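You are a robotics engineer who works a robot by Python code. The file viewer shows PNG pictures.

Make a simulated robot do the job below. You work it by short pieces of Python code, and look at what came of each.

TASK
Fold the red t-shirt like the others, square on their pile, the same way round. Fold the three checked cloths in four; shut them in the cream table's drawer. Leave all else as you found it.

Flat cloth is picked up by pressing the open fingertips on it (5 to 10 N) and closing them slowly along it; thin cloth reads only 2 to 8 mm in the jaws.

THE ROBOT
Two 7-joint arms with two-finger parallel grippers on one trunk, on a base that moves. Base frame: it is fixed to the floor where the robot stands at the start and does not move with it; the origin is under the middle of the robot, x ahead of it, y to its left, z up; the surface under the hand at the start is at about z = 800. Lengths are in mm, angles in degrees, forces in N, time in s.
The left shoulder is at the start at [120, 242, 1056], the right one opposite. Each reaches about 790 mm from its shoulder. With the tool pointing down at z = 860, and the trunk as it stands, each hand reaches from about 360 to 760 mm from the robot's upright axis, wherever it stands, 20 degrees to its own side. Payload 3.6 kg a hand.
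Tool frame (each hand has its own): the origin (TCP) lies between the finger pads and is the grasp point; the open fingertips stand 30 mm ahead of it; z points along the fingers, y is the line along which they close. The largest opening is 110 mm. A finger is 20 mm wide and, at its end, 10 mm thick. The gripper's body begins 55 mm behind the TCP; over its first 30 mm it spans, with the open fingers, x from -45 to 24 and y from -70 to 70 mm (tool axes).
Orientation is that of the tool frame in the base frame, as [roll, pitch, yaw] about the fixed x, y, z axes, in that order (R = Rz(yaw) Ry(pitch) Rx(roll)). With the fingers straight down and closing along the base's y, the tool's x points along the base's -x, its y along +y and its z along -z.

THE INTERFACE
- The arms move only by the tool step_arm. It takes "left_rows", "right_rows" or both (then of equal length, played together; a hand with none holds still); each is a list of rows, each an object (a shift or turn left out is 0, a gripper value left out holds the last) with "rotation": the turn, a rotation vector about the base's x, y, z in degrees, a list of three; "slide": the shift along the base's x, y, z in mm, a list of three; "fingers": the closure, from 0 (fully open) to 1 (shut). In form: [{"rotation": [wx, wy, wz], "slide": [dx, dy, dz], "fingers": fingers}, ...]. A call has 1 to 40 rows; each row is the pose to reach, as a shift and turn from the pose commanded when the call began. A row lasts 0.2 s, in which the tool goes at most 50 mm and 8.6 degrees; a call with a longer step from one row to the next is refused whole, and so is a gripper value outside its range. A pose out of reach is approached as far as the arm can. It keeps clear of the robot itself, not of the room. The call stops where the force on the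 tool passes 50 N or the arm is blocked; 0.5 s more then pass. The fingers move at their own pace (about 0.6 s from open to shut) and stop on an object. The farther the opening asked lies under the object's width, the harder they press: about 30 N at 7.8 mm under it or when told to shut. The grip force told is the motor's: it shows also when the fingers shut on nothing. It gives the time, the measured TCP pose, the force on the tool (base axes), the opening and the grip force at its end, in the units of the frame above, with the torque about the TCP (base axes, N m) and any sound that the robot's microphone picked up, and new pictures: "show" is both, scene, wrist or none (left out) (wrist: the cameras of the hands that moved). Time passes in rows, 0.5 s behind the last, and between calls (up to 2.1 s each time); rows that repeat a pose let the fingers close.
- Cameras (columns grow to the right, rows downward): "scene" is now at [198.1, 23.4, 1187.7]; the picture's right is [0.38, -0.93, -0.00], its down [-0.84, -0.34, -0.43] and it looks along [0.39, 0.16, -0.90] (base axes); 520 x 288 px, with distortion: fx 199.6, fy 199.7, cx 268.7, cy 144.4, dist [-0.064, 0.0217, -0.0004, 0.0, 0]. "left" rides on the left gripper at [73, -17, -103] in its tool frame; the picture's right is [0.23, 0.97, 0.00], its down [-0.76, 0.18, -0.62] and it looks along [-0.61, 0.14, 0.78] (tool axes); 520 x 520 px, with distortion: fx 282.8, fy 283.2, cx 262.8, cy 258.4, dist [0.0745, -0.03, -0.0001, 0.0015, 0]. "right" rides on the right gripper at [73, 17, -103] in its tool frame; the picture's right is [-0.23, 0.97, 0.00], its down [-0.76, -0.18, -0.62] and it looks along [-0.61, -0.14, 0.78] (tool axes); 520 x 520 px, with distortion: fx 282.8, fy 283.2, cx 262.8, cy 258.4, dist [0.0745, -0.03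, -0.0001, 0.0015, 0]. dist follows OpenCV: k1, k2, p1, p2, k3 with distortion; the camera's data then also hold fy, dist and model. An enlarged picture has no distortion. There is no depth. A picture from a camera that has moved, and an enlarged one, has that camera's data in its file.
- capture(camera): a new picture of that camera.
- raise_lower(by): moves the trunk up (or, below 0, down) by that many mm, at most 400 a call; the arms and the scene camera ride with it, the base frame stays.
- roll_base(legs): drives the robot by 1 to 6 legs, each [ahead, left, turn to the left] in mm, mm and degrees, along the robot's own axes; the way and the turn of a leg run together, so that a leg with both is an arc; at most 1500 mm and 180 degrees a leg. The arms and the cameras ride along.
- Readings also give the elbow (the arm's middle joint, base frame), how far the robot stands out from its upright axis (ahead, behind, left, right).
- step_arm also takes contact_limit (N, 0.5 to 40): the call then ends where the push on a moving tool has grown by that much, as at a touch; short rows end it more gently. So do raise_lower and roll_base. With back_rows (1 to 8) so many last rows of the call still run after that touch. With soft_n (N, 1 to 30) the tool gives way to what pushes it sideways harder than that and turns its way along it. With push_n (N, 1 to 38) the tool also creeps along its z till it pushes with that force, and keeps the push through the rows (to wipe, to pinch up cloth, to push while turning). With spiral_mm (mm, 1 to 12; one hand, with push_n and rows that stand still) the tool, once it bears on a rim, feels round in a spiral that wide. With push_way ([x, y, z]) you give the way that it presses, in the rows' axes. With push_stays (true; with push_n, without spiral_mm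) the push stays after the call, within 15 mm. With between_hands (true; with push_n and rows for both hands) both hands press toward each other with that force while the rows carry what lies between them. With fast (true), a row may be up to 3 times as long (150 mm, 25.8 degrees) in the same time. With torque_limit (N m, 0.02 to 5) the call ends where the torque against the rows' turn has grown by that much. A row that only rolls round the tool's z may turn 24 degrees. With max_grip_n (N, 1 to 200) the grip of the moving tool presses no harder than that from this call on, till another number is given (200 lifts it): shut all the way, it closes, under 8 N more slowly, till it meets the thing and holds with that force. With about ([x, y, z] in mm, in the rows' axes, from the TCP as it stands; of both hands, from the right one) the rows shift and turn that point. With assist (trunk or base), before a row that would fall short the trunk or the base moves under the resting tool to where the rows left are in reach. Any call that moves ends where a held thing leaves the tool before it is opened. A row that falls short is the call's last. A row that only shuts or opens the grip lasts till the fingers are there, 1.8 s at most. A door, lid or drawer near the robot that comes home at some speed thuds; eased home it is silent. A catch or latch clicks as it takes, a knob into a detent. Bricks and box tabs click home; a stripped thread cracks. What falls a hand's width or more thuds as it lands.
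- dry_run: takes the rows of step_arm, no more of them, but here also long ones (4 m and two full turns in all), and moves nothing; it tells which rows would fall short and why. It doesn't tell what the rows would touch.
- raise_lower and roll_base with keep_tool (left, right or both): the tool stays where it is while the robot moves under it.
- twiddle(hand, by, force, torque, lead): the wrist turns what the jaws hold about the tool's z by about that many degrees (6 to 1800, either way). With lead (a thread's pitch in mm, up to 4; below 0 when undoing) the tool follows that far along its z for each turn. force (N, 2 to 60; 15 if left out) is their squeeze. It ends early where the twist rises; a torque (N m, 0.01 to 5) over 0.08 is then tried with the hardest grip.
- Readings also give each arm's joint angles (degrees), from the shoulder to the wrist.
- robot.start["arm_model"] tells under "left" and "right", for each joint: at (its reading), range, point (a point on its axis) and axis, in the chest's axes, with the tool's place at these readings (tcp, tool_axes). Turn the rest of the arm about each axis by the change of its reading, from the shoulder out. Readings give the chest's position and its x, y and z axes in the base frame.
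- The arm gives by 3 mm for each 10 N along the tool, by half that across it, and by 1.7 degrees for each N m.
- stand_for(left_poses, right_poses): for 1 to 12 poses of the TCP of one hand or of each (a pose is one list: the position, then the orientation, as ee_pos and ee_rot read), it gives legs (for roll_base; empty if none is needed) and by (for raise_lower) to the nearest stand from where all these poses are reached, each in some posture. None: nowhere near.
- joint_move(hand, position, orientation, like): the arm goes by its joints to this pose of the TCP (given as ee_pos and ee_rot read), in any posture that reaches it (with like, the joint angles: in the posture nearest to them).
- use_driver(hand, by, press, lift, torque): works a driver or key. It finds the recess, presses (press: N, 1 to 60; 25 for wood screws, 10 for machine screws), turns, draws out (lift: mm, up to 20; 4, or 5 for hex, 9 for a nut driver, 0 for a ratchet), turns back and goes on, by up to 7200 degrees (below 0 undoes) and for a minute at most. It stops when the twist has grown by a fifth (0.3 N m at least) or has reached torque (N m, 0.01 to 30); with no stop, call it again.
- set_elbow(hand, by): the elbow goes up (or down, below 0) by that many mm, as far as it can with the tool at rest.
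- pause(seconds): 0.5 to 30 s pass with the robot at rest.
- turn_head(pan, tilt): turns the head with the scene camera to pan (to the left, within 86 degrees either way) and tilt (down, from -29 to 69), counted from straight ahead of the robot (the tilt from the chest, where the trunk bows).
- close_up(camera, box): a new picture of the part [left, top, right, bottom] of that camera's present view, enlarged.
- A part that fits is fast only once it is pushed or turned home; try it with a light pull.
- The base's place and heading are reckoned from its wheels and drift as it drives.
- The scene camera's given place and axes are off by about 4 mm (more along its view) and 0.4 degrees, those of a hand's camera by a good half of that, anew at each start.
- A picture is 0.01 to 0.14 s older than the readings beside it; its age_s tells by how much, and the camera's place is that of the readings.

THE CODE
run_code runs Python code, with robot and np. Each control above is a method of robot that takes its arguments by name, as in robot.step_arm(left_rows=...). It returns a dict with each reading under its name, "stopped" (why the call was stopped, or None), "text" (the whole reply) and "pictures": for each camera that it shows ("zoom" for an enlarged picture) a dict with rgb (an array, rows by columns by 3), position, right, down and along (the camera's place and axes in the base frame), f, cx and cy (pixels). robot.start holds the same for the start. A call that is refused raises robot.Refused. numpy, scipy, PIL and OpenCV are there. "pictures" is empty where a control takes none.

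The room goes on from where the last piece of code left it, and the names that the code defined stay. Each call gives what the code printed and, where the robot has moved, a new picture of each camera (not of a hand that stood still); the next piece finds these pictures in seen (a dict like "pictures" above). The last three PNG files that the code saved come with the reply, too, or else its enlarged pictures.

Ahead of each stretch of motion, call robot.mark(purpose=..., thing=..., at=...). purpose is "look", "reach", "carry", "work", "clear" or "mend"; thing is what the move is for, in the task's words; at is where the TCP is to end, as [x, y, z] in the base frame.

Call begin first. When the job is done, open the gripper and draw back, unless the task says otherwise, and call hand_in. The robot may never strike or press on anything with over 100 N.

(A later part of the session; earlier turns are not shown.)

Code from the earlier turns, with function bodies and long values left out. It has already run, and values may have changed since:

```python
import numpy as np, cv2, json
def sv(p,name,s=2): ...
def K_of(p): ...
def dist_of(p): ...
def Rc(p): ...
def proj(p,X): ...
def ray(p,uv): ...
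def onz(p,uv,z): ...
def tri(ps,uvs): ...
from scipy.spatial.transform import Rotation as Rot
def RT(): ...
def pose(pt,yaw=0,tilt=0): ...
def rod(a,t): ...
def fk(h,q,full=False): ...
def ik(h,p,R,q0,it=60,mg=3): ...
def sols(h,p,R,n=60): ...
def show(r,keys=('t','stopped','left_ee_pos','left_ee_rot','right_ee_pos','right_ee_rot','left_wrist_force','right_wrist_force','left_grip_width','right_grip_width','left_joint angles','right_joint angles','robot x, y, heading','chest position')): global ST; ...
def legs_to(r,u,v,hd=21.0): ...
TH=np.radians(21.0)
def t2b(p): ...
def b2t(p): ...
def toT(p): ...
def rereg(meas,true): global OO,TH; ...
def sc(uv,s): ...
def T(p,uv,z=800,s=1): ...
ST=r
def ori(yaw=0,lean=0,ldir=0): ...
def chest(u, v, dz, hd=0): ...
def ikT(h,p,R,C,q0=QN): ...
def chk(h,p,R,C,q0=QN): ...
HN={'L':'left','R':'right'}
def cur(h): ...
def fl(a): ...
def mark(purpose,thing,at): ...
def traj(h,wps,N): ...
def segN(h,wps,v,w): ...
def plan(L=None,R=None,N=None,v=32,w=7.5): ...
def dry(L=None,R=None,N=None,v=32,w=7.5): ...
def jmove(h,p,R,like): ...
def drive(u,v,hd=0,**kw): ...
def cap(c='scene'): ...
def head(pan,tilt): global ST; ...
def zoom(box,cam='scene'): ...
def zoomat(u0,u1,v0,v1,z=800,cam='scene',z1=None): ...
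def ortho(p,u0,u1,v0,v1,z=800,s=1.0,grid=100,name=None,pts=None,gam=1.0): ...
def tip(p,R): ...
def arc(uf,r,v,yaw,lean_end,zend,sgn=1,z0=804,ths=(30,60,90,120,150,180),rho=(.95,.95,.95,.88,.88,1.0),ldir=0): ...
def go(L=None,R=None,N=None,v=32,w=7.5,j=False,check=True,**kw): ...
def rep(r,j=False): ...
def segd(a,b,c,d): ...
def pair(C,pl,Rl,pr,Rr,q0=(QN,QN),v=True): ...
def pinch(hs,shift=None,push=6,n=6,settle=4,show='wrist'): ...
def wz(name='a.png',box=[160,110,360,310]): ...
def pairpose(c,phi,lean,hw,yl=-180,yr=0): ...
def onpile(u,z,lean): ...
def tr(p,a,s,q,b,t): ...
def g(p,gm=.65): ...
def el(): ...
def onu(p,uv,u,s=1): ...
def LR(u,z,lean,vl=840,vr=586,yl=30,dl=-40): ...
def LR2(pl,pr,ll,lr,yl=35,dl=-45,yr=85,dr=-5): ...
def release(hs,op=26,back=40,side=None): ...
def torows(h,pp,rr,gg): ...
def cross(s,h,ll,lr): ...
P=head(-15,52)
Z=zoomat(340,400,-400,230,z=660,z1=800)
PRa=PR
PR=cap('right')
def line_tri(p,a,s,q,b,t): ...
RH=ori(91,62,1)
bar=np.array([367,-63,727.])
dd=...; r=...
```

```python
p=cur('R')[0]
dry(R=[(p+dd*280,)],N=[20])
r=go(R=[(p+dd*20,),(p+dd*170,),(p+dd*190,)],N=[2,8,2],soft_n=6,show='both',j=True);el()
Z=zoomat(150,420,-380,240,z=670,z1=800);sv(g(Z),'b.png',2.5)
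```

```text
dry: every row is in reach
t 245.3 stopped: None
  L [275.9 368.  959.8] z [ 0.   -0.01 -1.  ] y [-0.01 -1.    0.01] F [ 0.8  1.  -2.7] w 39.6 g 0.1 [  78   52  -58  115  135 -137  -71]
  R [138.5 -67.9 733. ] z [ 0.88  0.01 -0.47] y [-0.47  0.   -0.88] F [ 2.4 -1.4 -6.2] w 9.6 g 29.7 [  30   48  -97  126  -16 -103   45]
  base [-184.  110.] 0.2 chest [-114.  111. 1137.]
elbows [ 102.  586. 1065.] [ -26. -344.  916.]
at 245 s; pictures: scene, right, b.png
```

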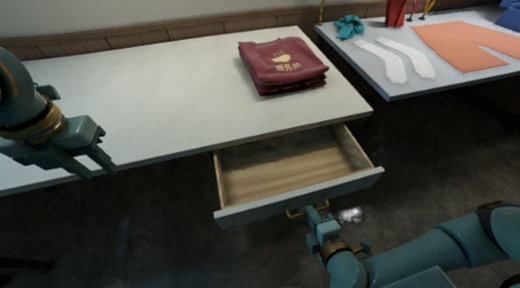

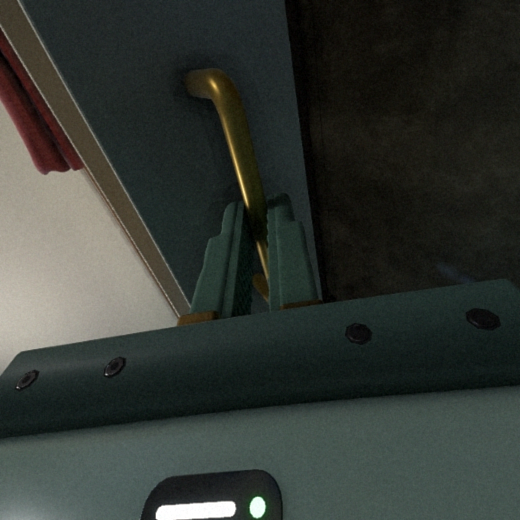

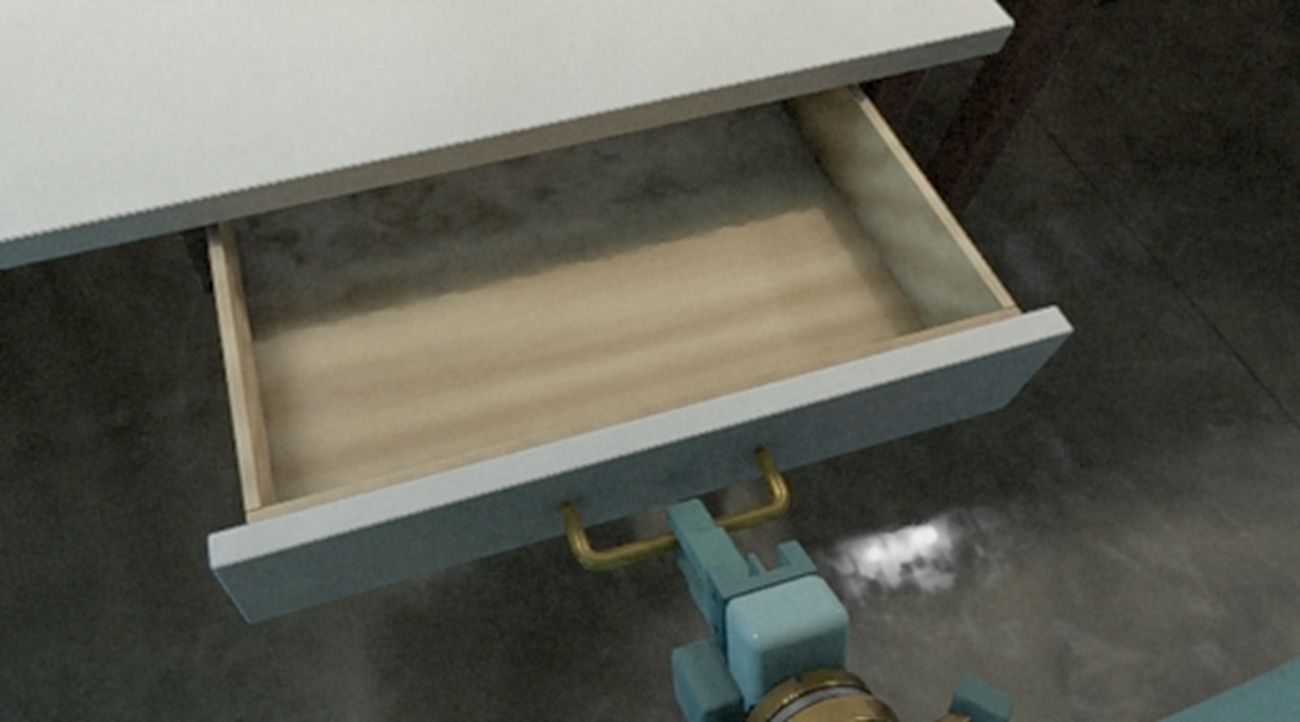

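```python
p=cur('R')[0]
r=go(R=[(p+dd*90+[0,0,-1.5],)],N=[8],contact_limit=12,show='both',j=True);el()
Zd=zoomat(50,420,-380,240,z=670,z1=800);sv(g(Zd),'b.png',2.5)
```

```text
t 249.4 stopped: None
  L [275.7 368.2 959.8] z [ 0.   -0.01 -1.  ] y [-0.01 -1.    0.01] F [ 0.9  0.8 -2.9] w 39.6 g 0.1 [  78   52  -58  115  134 -137  -71]
  R [ 49.3 -69.9 732.7] z [ 0.88  0.01 -0.47] y [-0.47  0.   -0.88] F [ 3.8  0.2 -4.2] w 9.6 g 30.0 [  18   49 -102  128  -27 -112   51]
  base [-184.  110.] 0.2 chest [-114.  112. 1138.]
elbows [ 102.  586. 1065.] [ -75. -345.  907.]
at 249 s; pictures: scene, right, b.png
```

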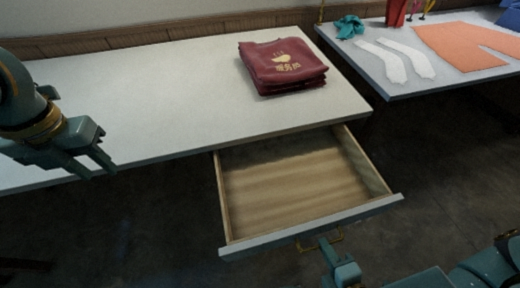

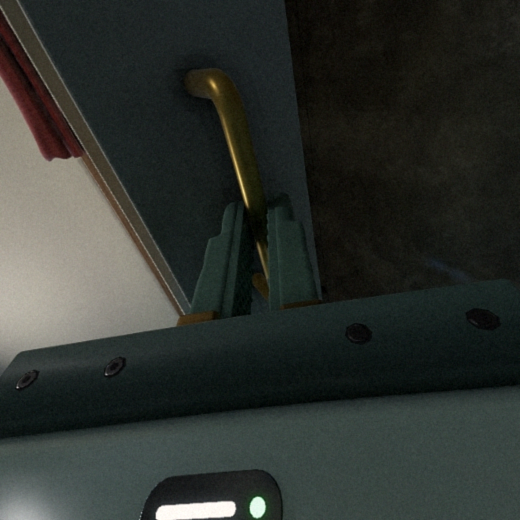

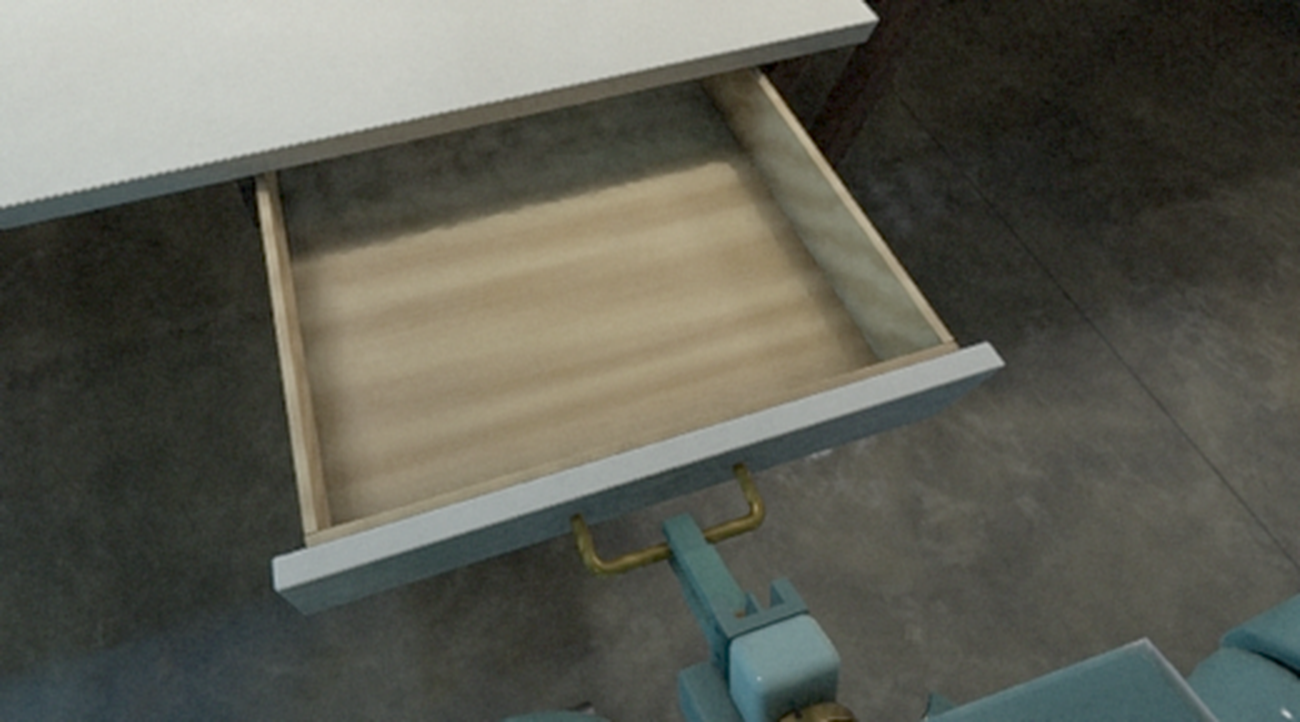

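```python
mark('clear','drawer handle',[230,-90,950])
p,RH=cur('R')
r=go(R=[(p,None,32),(p-RH[:,2]*36,None,34),([22,-72,838],None,40),([130,-80,905],ori(70,48,0),44),([235,-60,950],ori(0,8,0),46)],N=[2,2,3,4,6],w=8.3,j=True);el()
def drive2(pts,hd=0,**kw):
    x,y,h=ST['robot x, y, heading'];legs=[];s={'robot x, y, heading':[x,y,h]}
    for i,q in enumerate(pts):
        hh=np.degrees(TH)+hd
        legs+=legs_to(s,q[0],q[1],hh);s={'robot x, y, heading':list(t2b([q[0],q[1],0])[:2])+[hh]}
    return rep(robot.roll_base(legs=legs,**kw),True)
mark('reach','folded blue checked cloth',[730,735,850])
drive2([(-110,400),(150,720)])
P=head(0,50)
ortho([P],350,900,450,1350,s=1.3,grid=50,name='a.png',z=803,gam=.7)
```

```text
Traceback (most recent call last):
  File "code93", line 4, in <module>
    r=go(R=[(p,None,32),(p-RH[:,2]*36,None,34),([22,-72,838],None,40),([130,-80,905],ori(70,48,0),44),([235,-60,950],ori(0,8,0),46)],N=[2,2,3,4,6],w=8.3,j=True);el()
  File "code22", line 7, in go
    if not d.startswith('every row'): raise RuntimeError('not moved; '+d)
                                      ^^^^^^^^^^^^^^^^^^^^^^^^^^^^^^^^^^^
RuntimeError: not moved; right hand would fall short: row 5, 6, 7, 8, 9, 10, 11, 12, 13, 14, 15, 16, 17, 18, 19, 20, 21 (row 5: the arm would meet the robot's body; short by 4.0 mm and 0.0 degrees; another posture of the arm reaches the last pose; with assist the robot looks for a place from which the rows are in reach)
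at 249 s; pictures: scene
```

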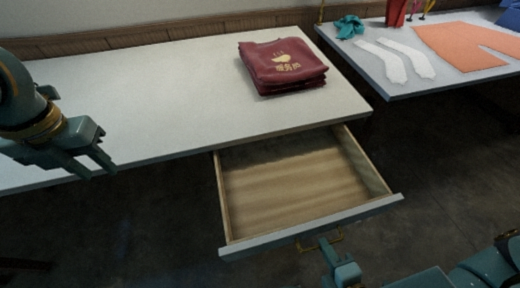

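```python
W=[(p,None,32),(p-RH[:,2]*34+[0,-25,0],None,34),([35,-150,830],ori(90,50,0),40),([140,-140,900],ori(65,38,0),44),([240,-70,950],ori(0,8,0),46)]
r=go(R=W,N=[2,2,4,4,6],w=8.3,j=True);el()
def drive2(pts,hd=0,**kw):
    x,y,h=ST['robot x, y, heading'];legs=[];s={'robot x, y, heading':[x,y,h]}
    for i,q in enumerate(pts):
        hh=np.degrees(TH)+hd
        legs+=legs_to(s,q[0],q[1],hh);s={'robot x, y, heading':list(t2b([q[0],q[1],0])[:2])+[hh]}
    return rep(robot.roll_base(legs=legs,**kw),True)
if not r['stopped']:
    mark('reach','folded blue checked cloth',[730,735,850])
    drive2([(-110,400),(150,720)])
    P=head(0,50)
    ortho([P],350,900,450,1350,s=1.3,grid=50,name='a.png',z=803,gam=.7)
```

```text
Traceback (most recent call last):
  File "code94", line 3, in <module>
    r=go(R=W,N=[2,2,4,4,6],w=8.3,j=True);el()
  File "code22", line 7, in go
    if not d.startswith('every row'): raise RuntimeError('not moved; '+d)
                                      ^^^^^^^^^^^^^^^^^^^^^^^^^^^^^^^^^^^
RuntimeError: not moved; right hand would fall short: row 7, 8, 9, 10, 11, 12, 13, 14, 15, 16, 17, 18, 19, 20, 21 (row 7: joint 4 at its end (1 is at the shoulder); short by 27.0 mm and 3.0 degrees; another posture of the arm reaches the last pose; with assist the robot looks for a place from which the rows are in reach)
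at 249 s; pictures: scene
```

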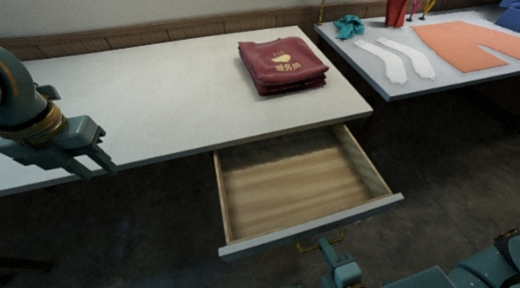

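```python
for vv,ln in[(-200,62),(-240,60),(-240,70),(-280,55)]:
    W=[(p,None,32),(p-RH[:,2]*34+[0,-25,0],None,34),([28,vv,828],ori(90,ln,0),40),([170,vv,900],ori(70,40,0),44),([250,-90,950],ori(0,8,0),46)]
    dry(R=W,N=[2,2,4,4,6],w=8.3)
```

```text
dry: right hand would fall short: row 9, 10, 11, 12, 13, 14, 15, 16, 17, 18, 19, 20, 21, 22, 23, 24 (row 9: joint 4 at its end (1 is at the shoulder); short by 15.0 mm and 0.0 degrees; another posture of the arm reaches the last pose; with assist the robot looks for a place from which the rows are in reach)
dry: right hand would fall short: row 11, 12, 13, 14, 15, 16, 17, 18, 19, 20, 21, 22, 23, 24, 25 (row 11: joint 4 at its end (1 is at the shoulder); short by 22.0 mm and 6.0 degrees; another posture of the arm reaches the last pose; with assist the robot looks for a place from which the rows are in reach)
dry: right hand would fall short: row 11, 12, 13, 14, 15, 16, 17, 18, 19, 20, 21, 22, 23, 24, 25 (row 11: joint 4 at its end (1 is at the shoulder); short by 5.0 mm and 1.0 degrees; another posture of the arm reaches the last pose; with assist the robot looks for a place from which the rows are in reach)
dry: right hand would fall short: row 12, 13, 14, 15, 16, 17, 18, 19, 20, 21, 22, 23, 24, 25, 26 (row 12: joint 4 at its end (1 is at the shoulder); short by 14.0 mm and 3.0 degrees; another posture of the arm reaches the last pose; with assist the robot looks for a place from which the rows are in reach)
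at 249 s; pictures: scene
```

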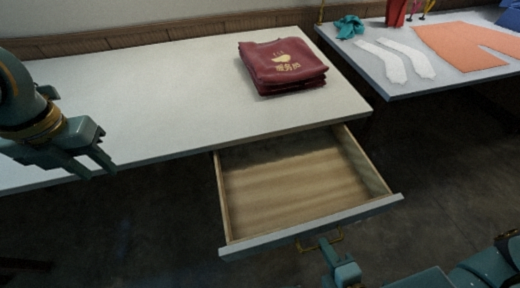

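```python
W=[(p,None,32),(p-RH[:,2]*34+[0,-25,0],None,34),([30,-215,826],ori(90,64,0),40),([185,-200,845],ori(80,42,0),44),([250,-90,940],ori(0,8,0),46)]
r=go(R=W,N=[2,2,4,5,6],w=8.3,j=True);el()
def drive2(pts,hd=0,**kw):
    x,y,h=ST['robot x, y, heading'];legs=[];s={'robot x, y, heading':[x,y,h]}
    for i,q in enumerate(pts):
        hh=np.degrees(TH)+hd
        legs+=legs_to(s,q[0],q[1],hh);s={'robot x, y, heading':list(t2b([q[0],q[1],0])[:2])+[hh]}
    return rep(robot.roll_base(legs=legs,**kw),True)
if not r['stopped']:
    mark('reach','folded blue checked cloth',[730,735,850])
    drive2([(-110,400),(150,720)])
    P=head(0,50)
    ortho([P],350,900,450,1350,s=1.3,grid=50,name='a.png',z=803,gam=.7)
```

```text
Traceback (most recent call last):
  File "code96", line 3, in <module>
    r=go(R=W,N=[2,2,4,5,6],w=8.3,j=True);el()
  File "code22", line 7, in go
    if not d.startswith('every row'): raise RuntimeError('not moved; '+d)
                                      ^^^^^^^^^^^^^^^^^^^^^^^^^^^^^^^^^^^
RuntimeError: not moved; right hand would fall short: row 10, 11, 12, 13, 14, 15, 16, 17, 18, 19, 20, 21, 22, 23, 24, 25 (row 10: joint 4 at its end (1 is at the shoulder); short by 17.0 mm and 5.0 degrees; another posture of the arm reaches the last pose; with assist the robot looks for a place from which the rows are in reach)
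at 249 s; pictures: scene
```

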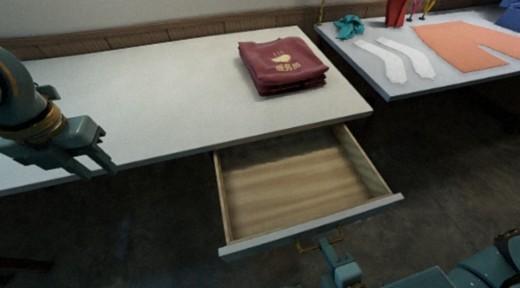

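```python
def ok(L=None,R=None,N=None,v=32,w=7.5):
    TR=plan(L,R,N,v,w);k=max(1,int(np.ceil(len(list(TR.values())[0][0])/40)))
    return robot.dry_run(**{HN[h]+'_rows':torows(h,*TR[h])[::-1][::k][::-1] for h in TR})['text']
for vv,ln,l2 in[(-215,75,70),(-260,70,65),(-260,64,60),(-300,60,55),(-300,45,35),(-330,50,40)]:
    W=[(p,None,32),(p-RH[:,2]*34+[0,-25,0],None,34),([28,vv,828],ori(90,ln,0),40),([220,vv+40,865],ori(85,l2,0),44),([280,-90,940],ori(0,8,0),46)]
    print(vv,ln,l2,ok(R=W,N=[2,2,4,5,6],w=8.3)[:130])
```

```text
-215 75 70 right hand would fall short: row 13, 14, 17, 18, 19, 20, 21, 22, 23, 24, 25, 26, 27, 28 (row 13: joint 4 at its end (1 is at the s
-260 70 65 right hand would fall short: row 19, 20, 21, 22, 23, 24, 25, 26, 27 (row 19: joint 4 at its end (1 is at the shoulder); short by 1
-260 64 60 right hand would fall short: row 13, 14, 15, 16, 17, 18, 19, 20, 21, 22, 23, 24, 25, 26, 27, 28, 29 (row 13: joint 4 at its end (1
-300 60 55 every row is in reach
-300 45 35 right hand would fall short: row 12, 13, 14, 15, 16, 17, 18, 19, 20, 21, 22, 23, 24, 25, 26, 27, 28, 29 (row 12: joint 4 at its en
-330 50 40 every row is in reach
at 249 s; pictures: scene
```

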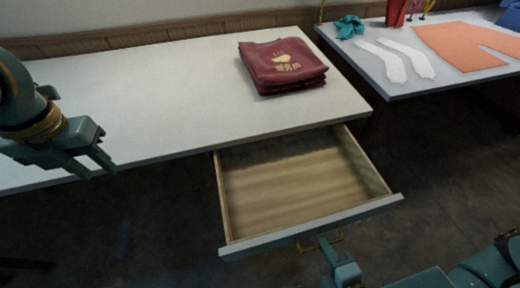

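```python
W=[(p,None,32),(p-RH[:,2]*34+[0,-25,0],None,34),([28,-300,828],ori(90,60,0),40),([220,-260,865],ori(85,55,0),44),([280,-90,940],ori(0,8,0),46)]
r=go(R=W,N=[2,2,4,5,6],w=8.3,j=True);el()
def drive2(pts,hd=0,**kw):
    x,y,h=ST['robot x, y, heading'];legs=[];s={'robot x, y, heading':[x,y,h]}
    for i,q in enumerate(pts):
        hh=np.degrees(TH)+hd
        legs+=legs_to(s,q[0],q[1],hh);s={'robot x, y, heading':list(t2b([q[0],q[1],0])[:2])+[hh]}
    return rep(robot.roll_base(legs=legs,**kw),True)
if not r['stopped'] and not r.get('short'):
    mark('reach','folded blue checked cloth',[730,735,850])
    drive2([(-110,400),(150,720)])
    P=head(0,50)
    ortho([P],350,900,450,1350,s=1.3,grid=50,name='a.png',z=803,gam=.7)
```

```text
t 256.5 stopped: None
  L [275.2 368.5 960.1] z [ 0.01 -0.01 -1.  ] y [-0.01 -1.    0.01] F [ 0.8  1.  -2.6] w 39.6 g 0.1 [  78   52  -58  115  134 -137  -71]
  R [277.9 -89.7 941.6] z [ 0.13 -0.   -0.99] y [-0.01  1.   -0.  ] F [ 0.3 -0.1  0.2] w 45.2 g 0.0 [  80   47  -65  120  120 -128  112]
  base [-184.  110.] 0.2 chest [-115.  112. 1138.]
elbows [ 102.  586. 1065.] [ 125. -340. 1061.]
t 262.0 stopped: None
  L [600.5 982.2 960. ] z [ 0.   -0.01 -1.  ] y [ 0.   -1.    0.01] F [ 1.   1.1 -2.8] w 39.6 g 0.1 [  78   52  -58  115  134 -137  -71]
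  R [606.2 524.3 941.1] z [ 0.14 -0.   -0.99] y [-0.02  1.   -0.  ] F [ 0.2 -0.1  0.2] w 45.2 g 0.0 [  80   47  -65  120  120 -128  112]
  base [144. 721.] 0.4 chest [ 212.  723. 1138.]
at 263 s; pictures: scene, right, left, a.png
```

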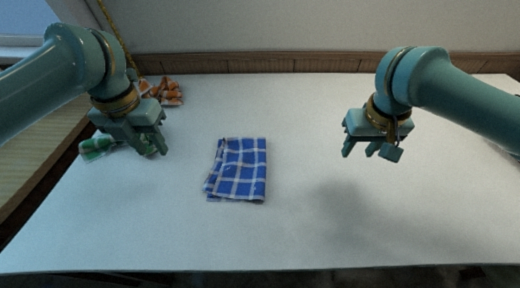

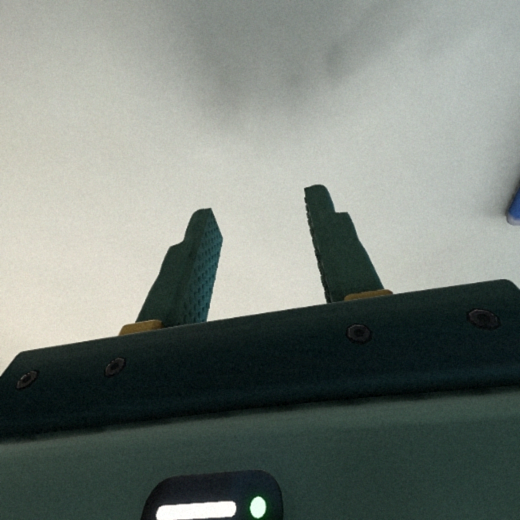

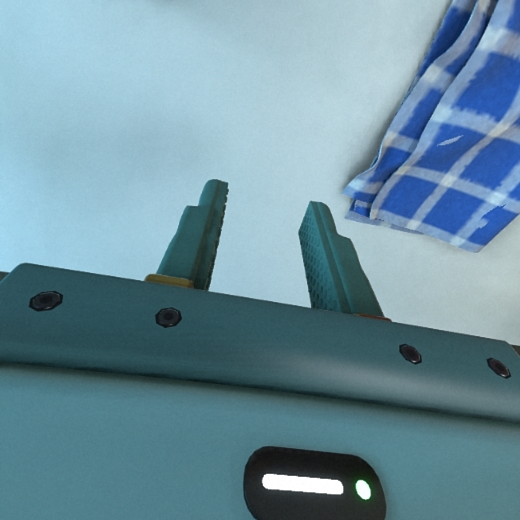

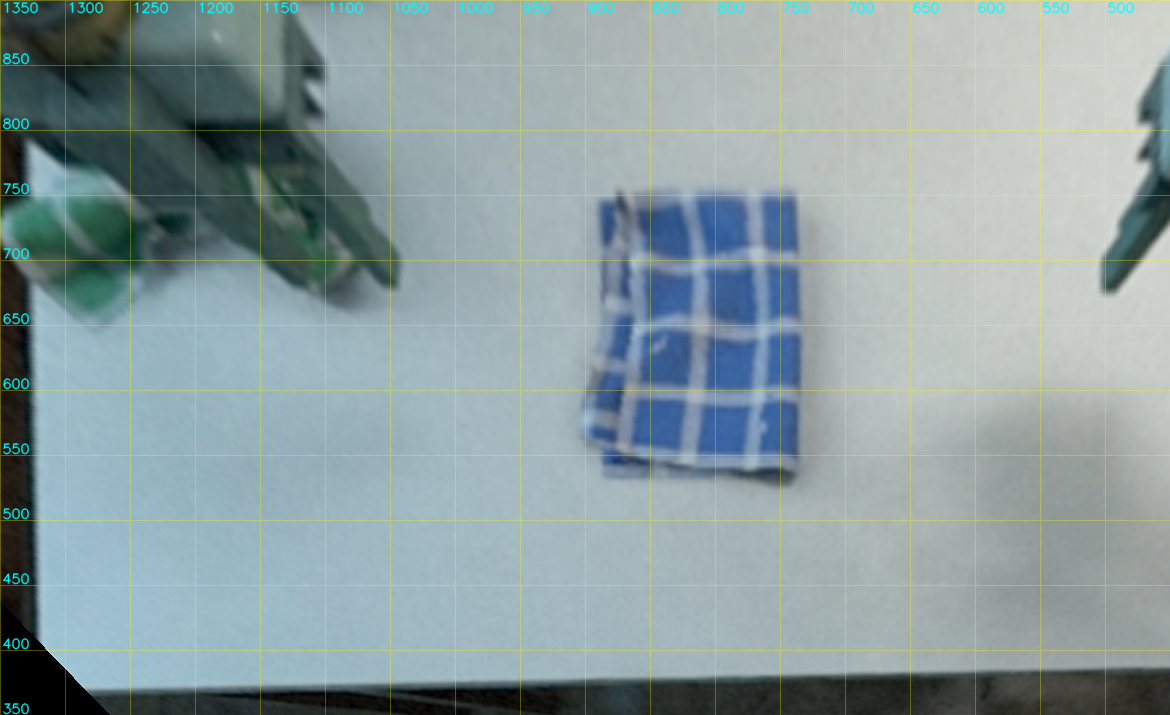

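```python
A=ori(-180,5,90);B=ori(0,5,90)
r=go(L=[([700,830,915],A,42),(tip([730,750,842],A),A,42)],R=[([570,660,905],B,42),(tip([566,750,842],B),B,42)],N=[5,4],show='both',j=True)
PR=cap('right');PL=cap('left')
a_=ortho([PL],640,820,670,850,s=3,grid=20,z=808,gam=.7);b_=ortho([PR],490,670,670,850,s=3,grid=20,z=808,gam=.7);sv(np.hstack([a_,b_]),'a.png',1)
```

```text
t 265.6 stopped: None
  L [729.4 748.1 871.6] z [-0.    0.09 -1.  ] y [ 0.   -1.   -0.09] F [ 0.6  0.9 -2.6] w 41.6 g 0.1 [  79   -2  -62   56   99 -130  -85]
  R [565.3 747.4 871.8] z [ 0.    0.09 -1.  ] y [-0.    1.    0.09] F [0.  0.1 0.1] w 42.4 g 0.1 [  76   11  -76  102  109 -121  128]
  base [144. 721.] 0.4 chest [ 212.  723. 1138.]
at 266 s; pictures: scene, right, left, a.png
```

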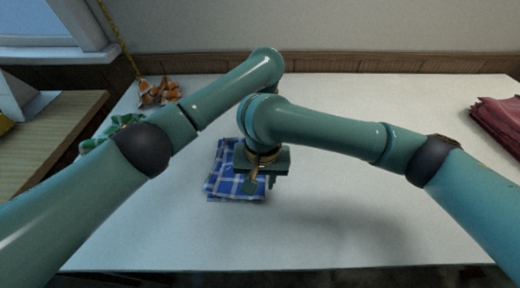

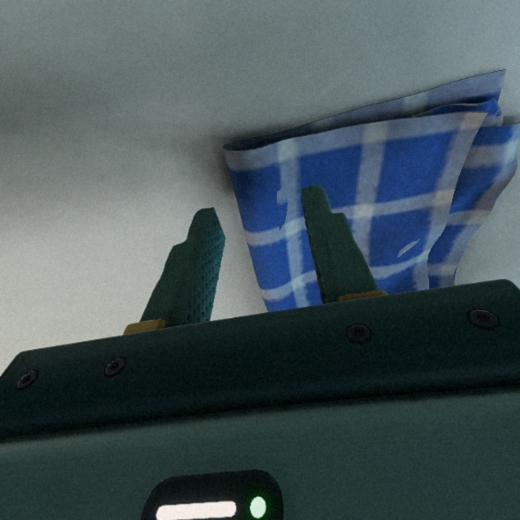

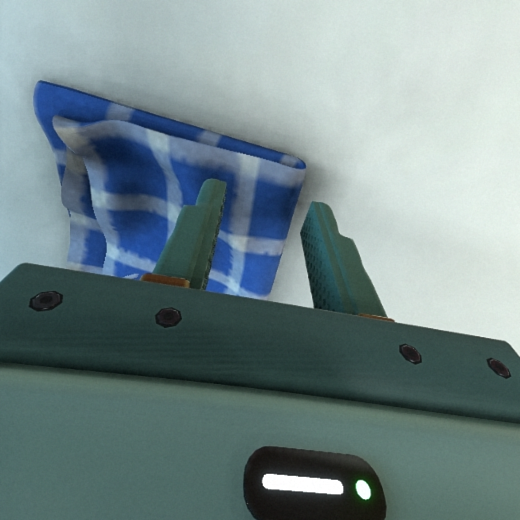

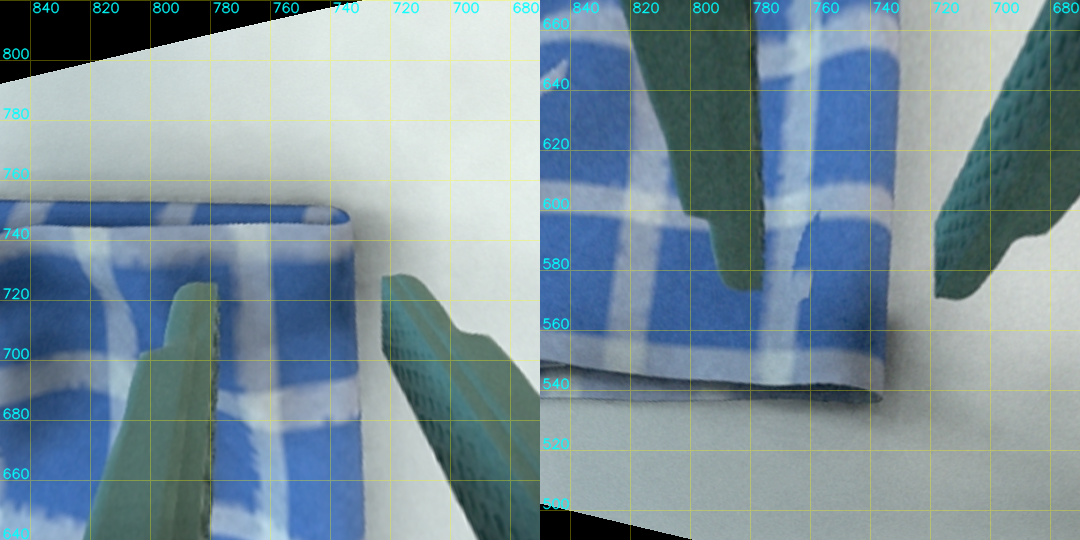

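```python
def firm(hs):
    W={h:[(cur(h)[0]+[0,0,1.5],None,max(0.5,ST[HN[h]+'_grip_width']-3.2)),(None,None,0),(None,None,0)] for h in hs if ST[HN[h]+'_grip_force']<15}
    if W:return go(**W,N=[1,1,1],show='wrist')
go(L=[(tip([726,745,812],A),A,42)],R=[(tip([570,747,812],B),B,42)],N=[3])
mark('work','folded blue checked cloth: pinch fold',[726,762,836])
sh=[0,17,1.4]
r=pinch('LR',{'L':sh,'R':sh},settle=5,n=5,push=5);firm('LR');wz()
```

```text
t 267.2 stopped: None
  L [726.4 741.4 842.4] z [-0.    0.09 -1.  ] y [ 0.   -1.   -0.09] F [ 0.9  1.  -2.8] w 41.6 g 0.1 
  R [570.7 745.1 842.7] z [ 0.    0.09 -1.  ] y [-0.    1.    0.09] F [ 0.3 -0.2  0.2] w 42.4 g 0.0 
t 270.0 stopped: None
  L [725.9 758.  835.7] z [ 0.01  0.09 -1.  ] y [-0.   -1.   -0.09] F [0.7 0.1 4.1] w 10.0 g 28.7 
  R [570.6 763.2 836.3] z [-0.    0.09 -1.  ] y [-0.    1.    0.09] F [ 0.3 -1.4  7.1] w 3.6 g 29.8
at 270 s; pictures: scene, right, left, a.png
```

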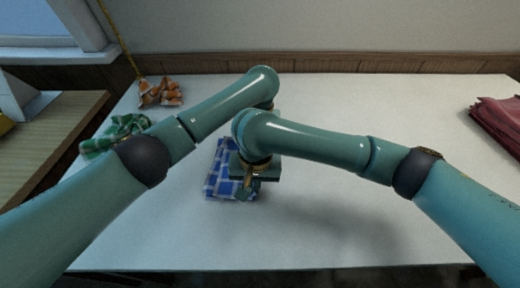

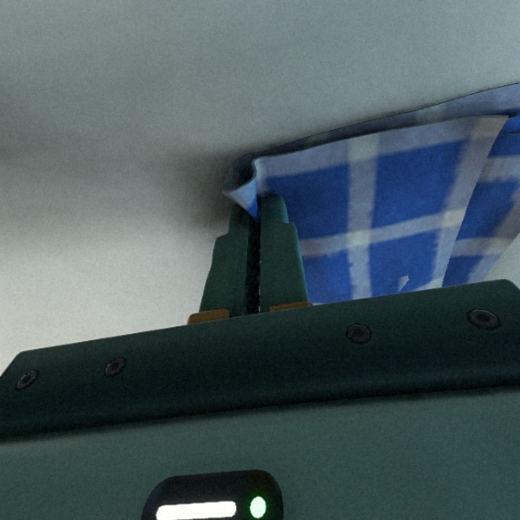

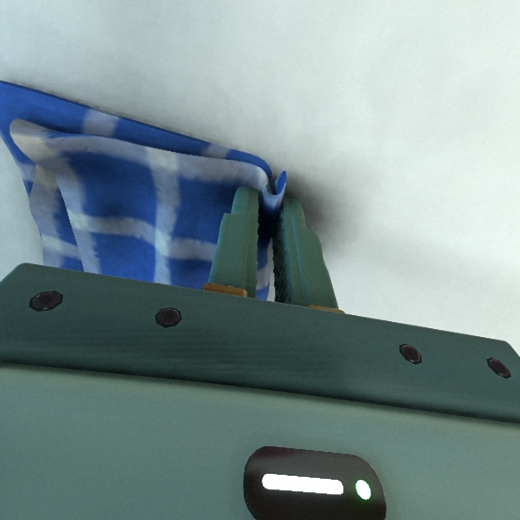

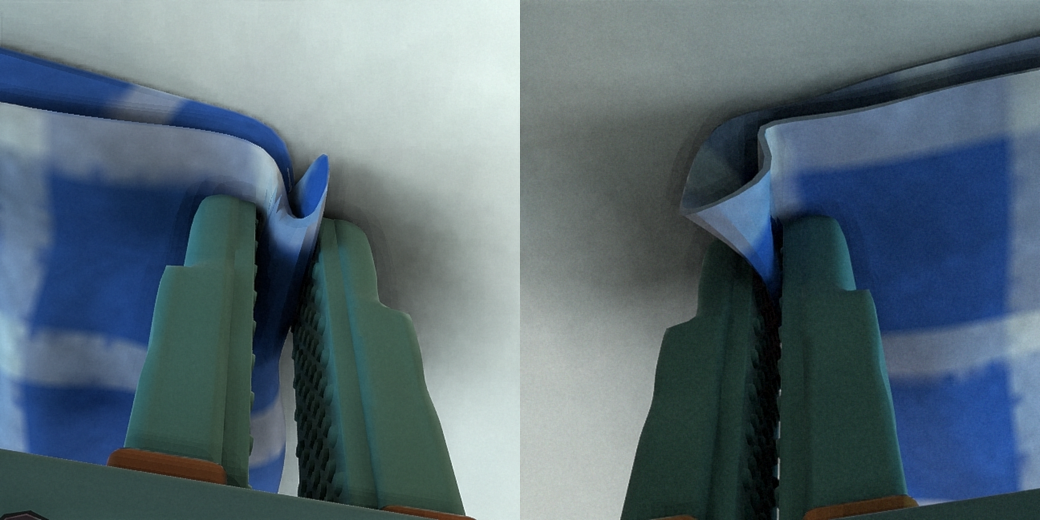

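```python
def pairpose(c,phi,lean,hw,spl=0,yl=-180,yr=0):
    a=np.radians(phi);n=np.array([np.cos(a),np.sin(a),0]);d=n*hw;f=np.array([np.sin(a),-np.cos(a),0])
    S=Rot.from_rotvec(f*np.radians(spl)).as_matrix()
    A=ori(yl+phi,lean,phi-90);B=ori(yr+phi,lean,phi-90)
    A=S.T@A;B=S@B   # fingers point a little inward, wrists apart
    return (tip(np.array(c)+d,A),A),(tip(np.array(c)-d,B),B)
print(pairpose([0,0,0],90,0,78,8)[0][1][:,2])
K=[pairpose([648,775,880],0,0,78.5),pairpose([640,750,965],45,8,78.5,3),pairpose([610,721,990],90,15,78.5,6)]
mark('carry','folded blue checked cloth to the drawer',[610,721,1020])
r=go(L=[k[0] for k in K],R=[k[1] for k in K],N=[4,6,6],show='both',j=True)
Z=zoomat(560,660,600,840,z=830,z1=1020);sv(g(Z),'a.png',2)
```

```text
[-8.52189463e-18 -1.39173101e-01 -9.90268069e-01]
t 274.1 stopped: None
  L [ 602.   803.8 1015.9] z [ 0.27 -0.11 -0.96] y [0.96 0.03 0.26] F [ 0.6 -2.7 -2.4] w 4.0 g 10.5 [ 100   31  -76  119  119 -117   35]
  R [ 602.3  639.3 1016.4] z [ 0.26  0.1  -0.96] y [-0.97  0.03 -0.26] F [-0.1  4.1 -0.1] w 3.6 g 30.0 [  87   28  -61  119  127 -139   46]
  base [144. 721.] 0.4 chest [ 212.  723. 1138.]
at 274 s; pictures: scene, right, left, a.png
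```

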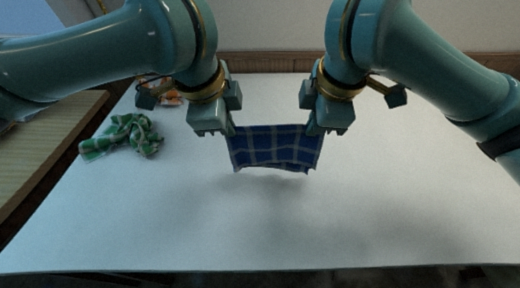

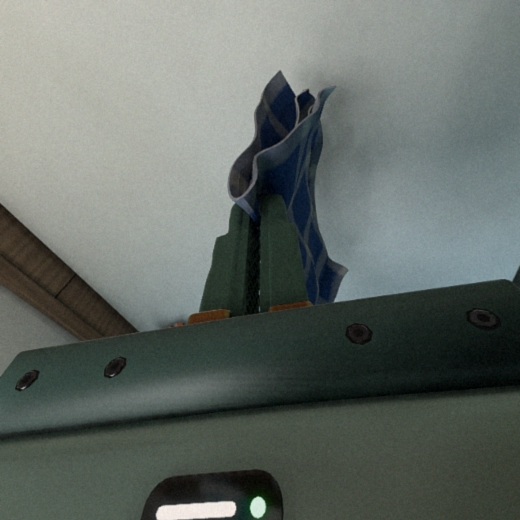

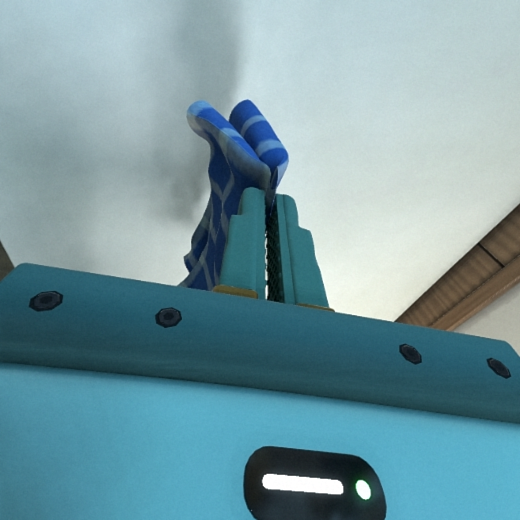

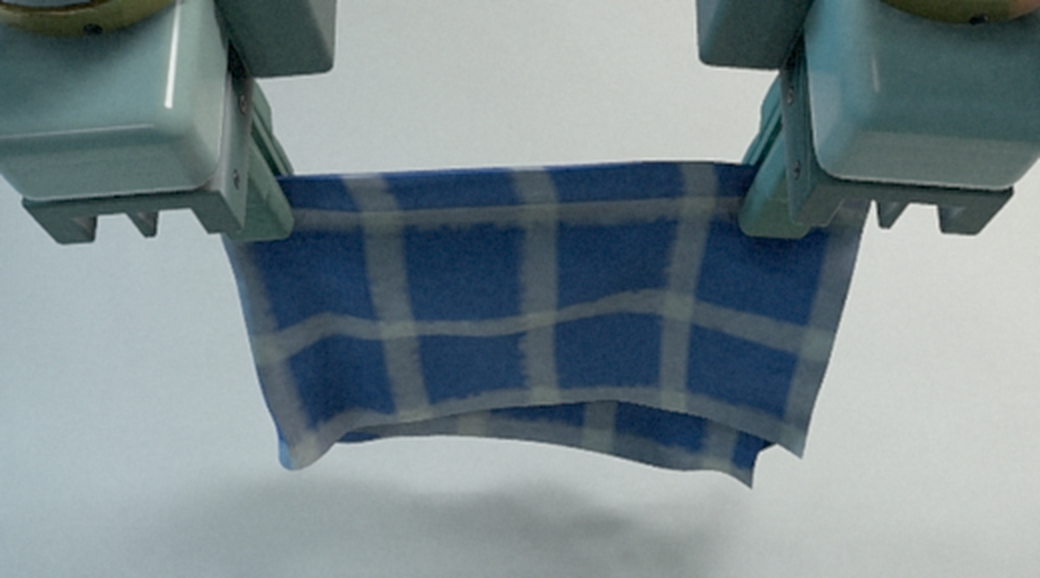

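```python
mark('carry','folded blue checked cloth to the drawer',[300,-60,1020])
drive2([(-130,420),(-175,-60)])
P=head(0,60);sv(g(P),'a.png',2.5)
ortho([P],30,480,-420,300,s=1.8,grid=50,name='b.png',z=762,gam=.7)
PR=cap('right');PL=cap('left')
```

```text
t 280.4 stopped: None
  L [ 289.1   20.2 1016. ] z [ 0.26 -0.11 -0.96] y [0.96 0.04 0.26] F [ 0.2 -2.1 -2.2] w 4.0 g 10.8 [ 100   31  -76  118  119 -117   35]
  R [ 290.4 -144.  1016.6] z [ 0.26  0.1  -0.96] y [-0.97  0.02 -0.26] F [-0.4  3.4 -0.3] w 3.6 g 29.7 [  87   28  -61  119  127 -139   46]
  base [-171.  -62.] 0.5 chest [-101.  -64. 1138.]
at 282 s; pictures: scene, right, left, a.png, b.png
```

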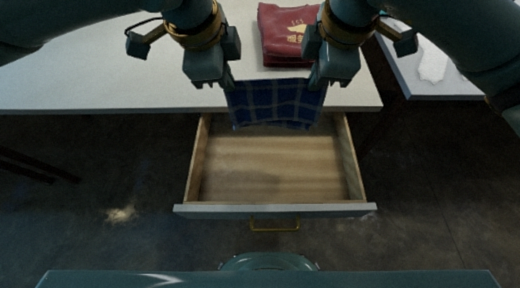

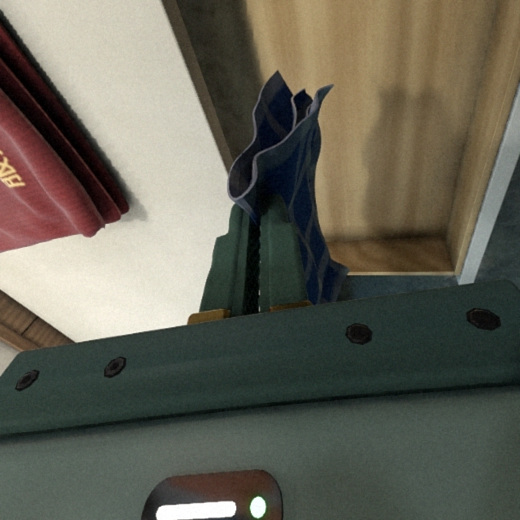

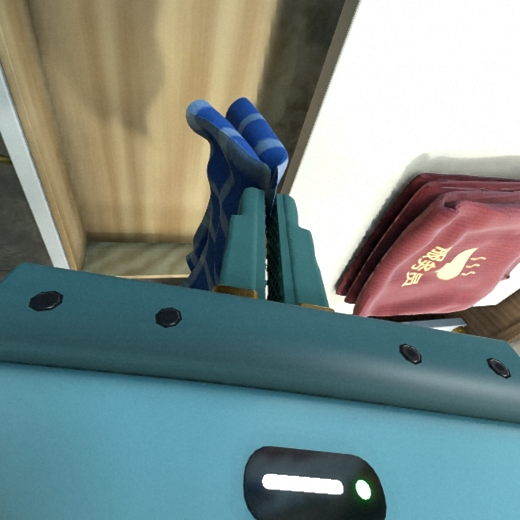

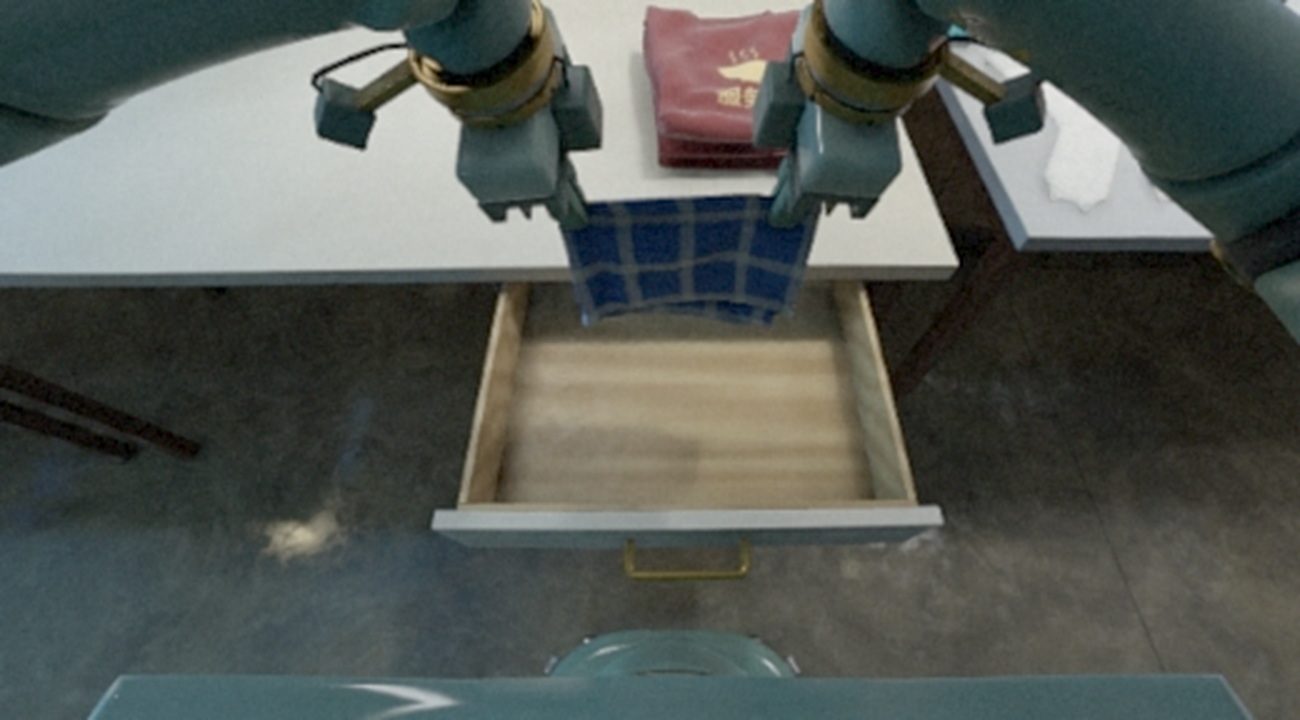

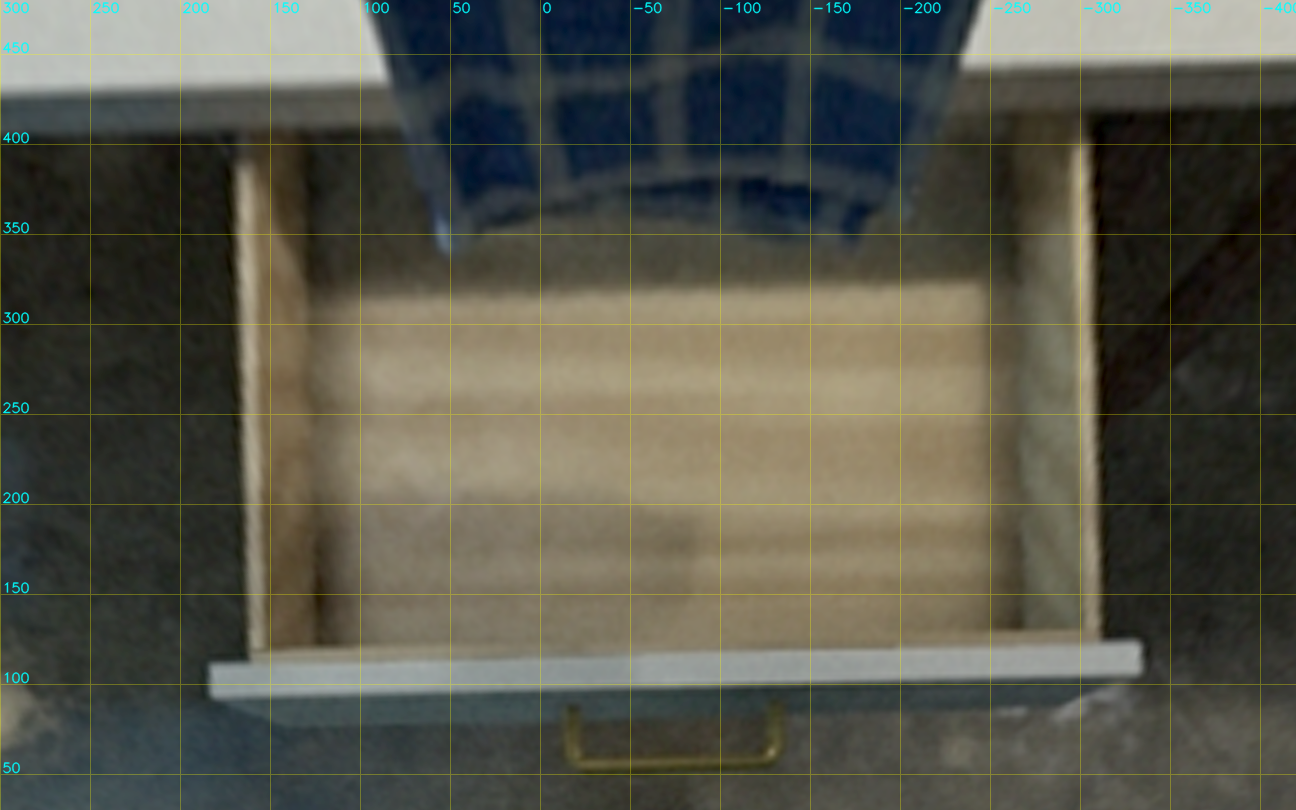

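```python
print('floor corner L',tr(P,[497,503],2.5,PR,[446,238],1))
for z in(675,681,687):print(z,T(PR,[[446,238],[335,240]],z).tolist(),T(PL,[[87,241],[190,243]],z).tolist())
print('wall tops',T(PR,[[455,272],[350,272]],762).tolist(),T(PL,[[82,272],[185,276]],762).tolist())
print('table edge',T(PR,[[165,2],[228,170]],803).tolist(),T(PL,[[359,2],[290,193]],803).tolist())
def lay(u,z,lean,vc=-177,hw=77): return pairpose([u,vc+(u-250)*0.022,z],91.3,lean,hw,6)
K=[lay(350,900,25),lay(378,826,28),lay(345,790,26),lay(290,738,20),lay(245,696,14)]
print(ok(L=[k[0] for k in K],R=[k[1] for k in K]))
```

```text
floor corner L (array([129.3, 134.9, 716.7]), np.float64(2.0))
675 [[115.0, 172.0, 675.0], [301.0, 169.0, 675.0]] [[130.0, -312.0, 675.0], [307.0, -308.0, 675.0]]
681 [[117.0, 166.0, 681.0], [300.0, 163.0, 681.0]] [[131.0, -306.0, 681.0], [307.0, -302.0, 681.0]]
687 [[119.0, 161.0, 687.0], [299.0, 158.0, 687.0]] [[133.0, -300.0, 687.0], [306.0, -297.0, 687.0]]
wall tops [[119.0, 162.0, 762.0], [270.0, 165.0, 762.0]] [[138.0, -295.0, 762.0], [293.0, -308.0, 762.0]]
table edge [[408.0, -227.0, 803.0], [406.0, -72.0, 803.0]] [[403.0, 103.0, 803.0], [410.0, -86.0, 803.0]]
every row is in reach
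at 282 s; pictures: scene
```

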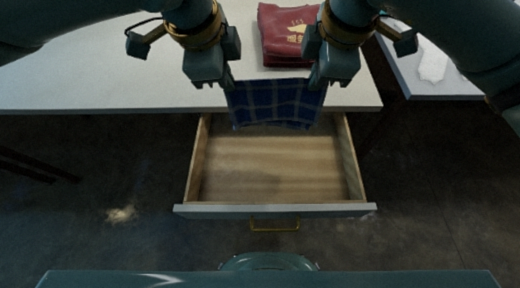

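```python
K=[lay(350,900,25),lay(378,828,28),lay(345,792,26),lay(290,740,20),lay(246,702,14)]
mark('carry','folded blue checked cloth into the drawer',[240,-177,730])
r=go(L=[k[0] for k in K],R=[k[1] for k in K],N=[5,3,3,4,4],show='both',j=True);el()
Z=zoomat(200,420,-320,-40,z=685,z1=740);sv(g(Z),'a.png',2)
```

```text
t 285.9 stopped: None
  L [237.5 -97.5 731.2] z [ 0.25 -0.09 -0.96] y [0.97 0.04 0.24] F [1.5 1.1 1.5] w 4.0 g 30.1 [ 66  10 -94  98  69 -97  33]
  R [ 240.1 -256.9  732.1] z [ 0.24  0.1  -0.96] y [-0.97  0.   -0.25] F [0.6 0.3 3.4] w 3.6 g 30.5 [  22   39  -39  120   63 -105   -8]
  base [-171.  -62.] 0.6 chest [-101.  -63. 1137.]
elbows [167. 207. 951.] [  -7. -484.  886.]
at 286 s; pictures: scene, right, left, a.png
```

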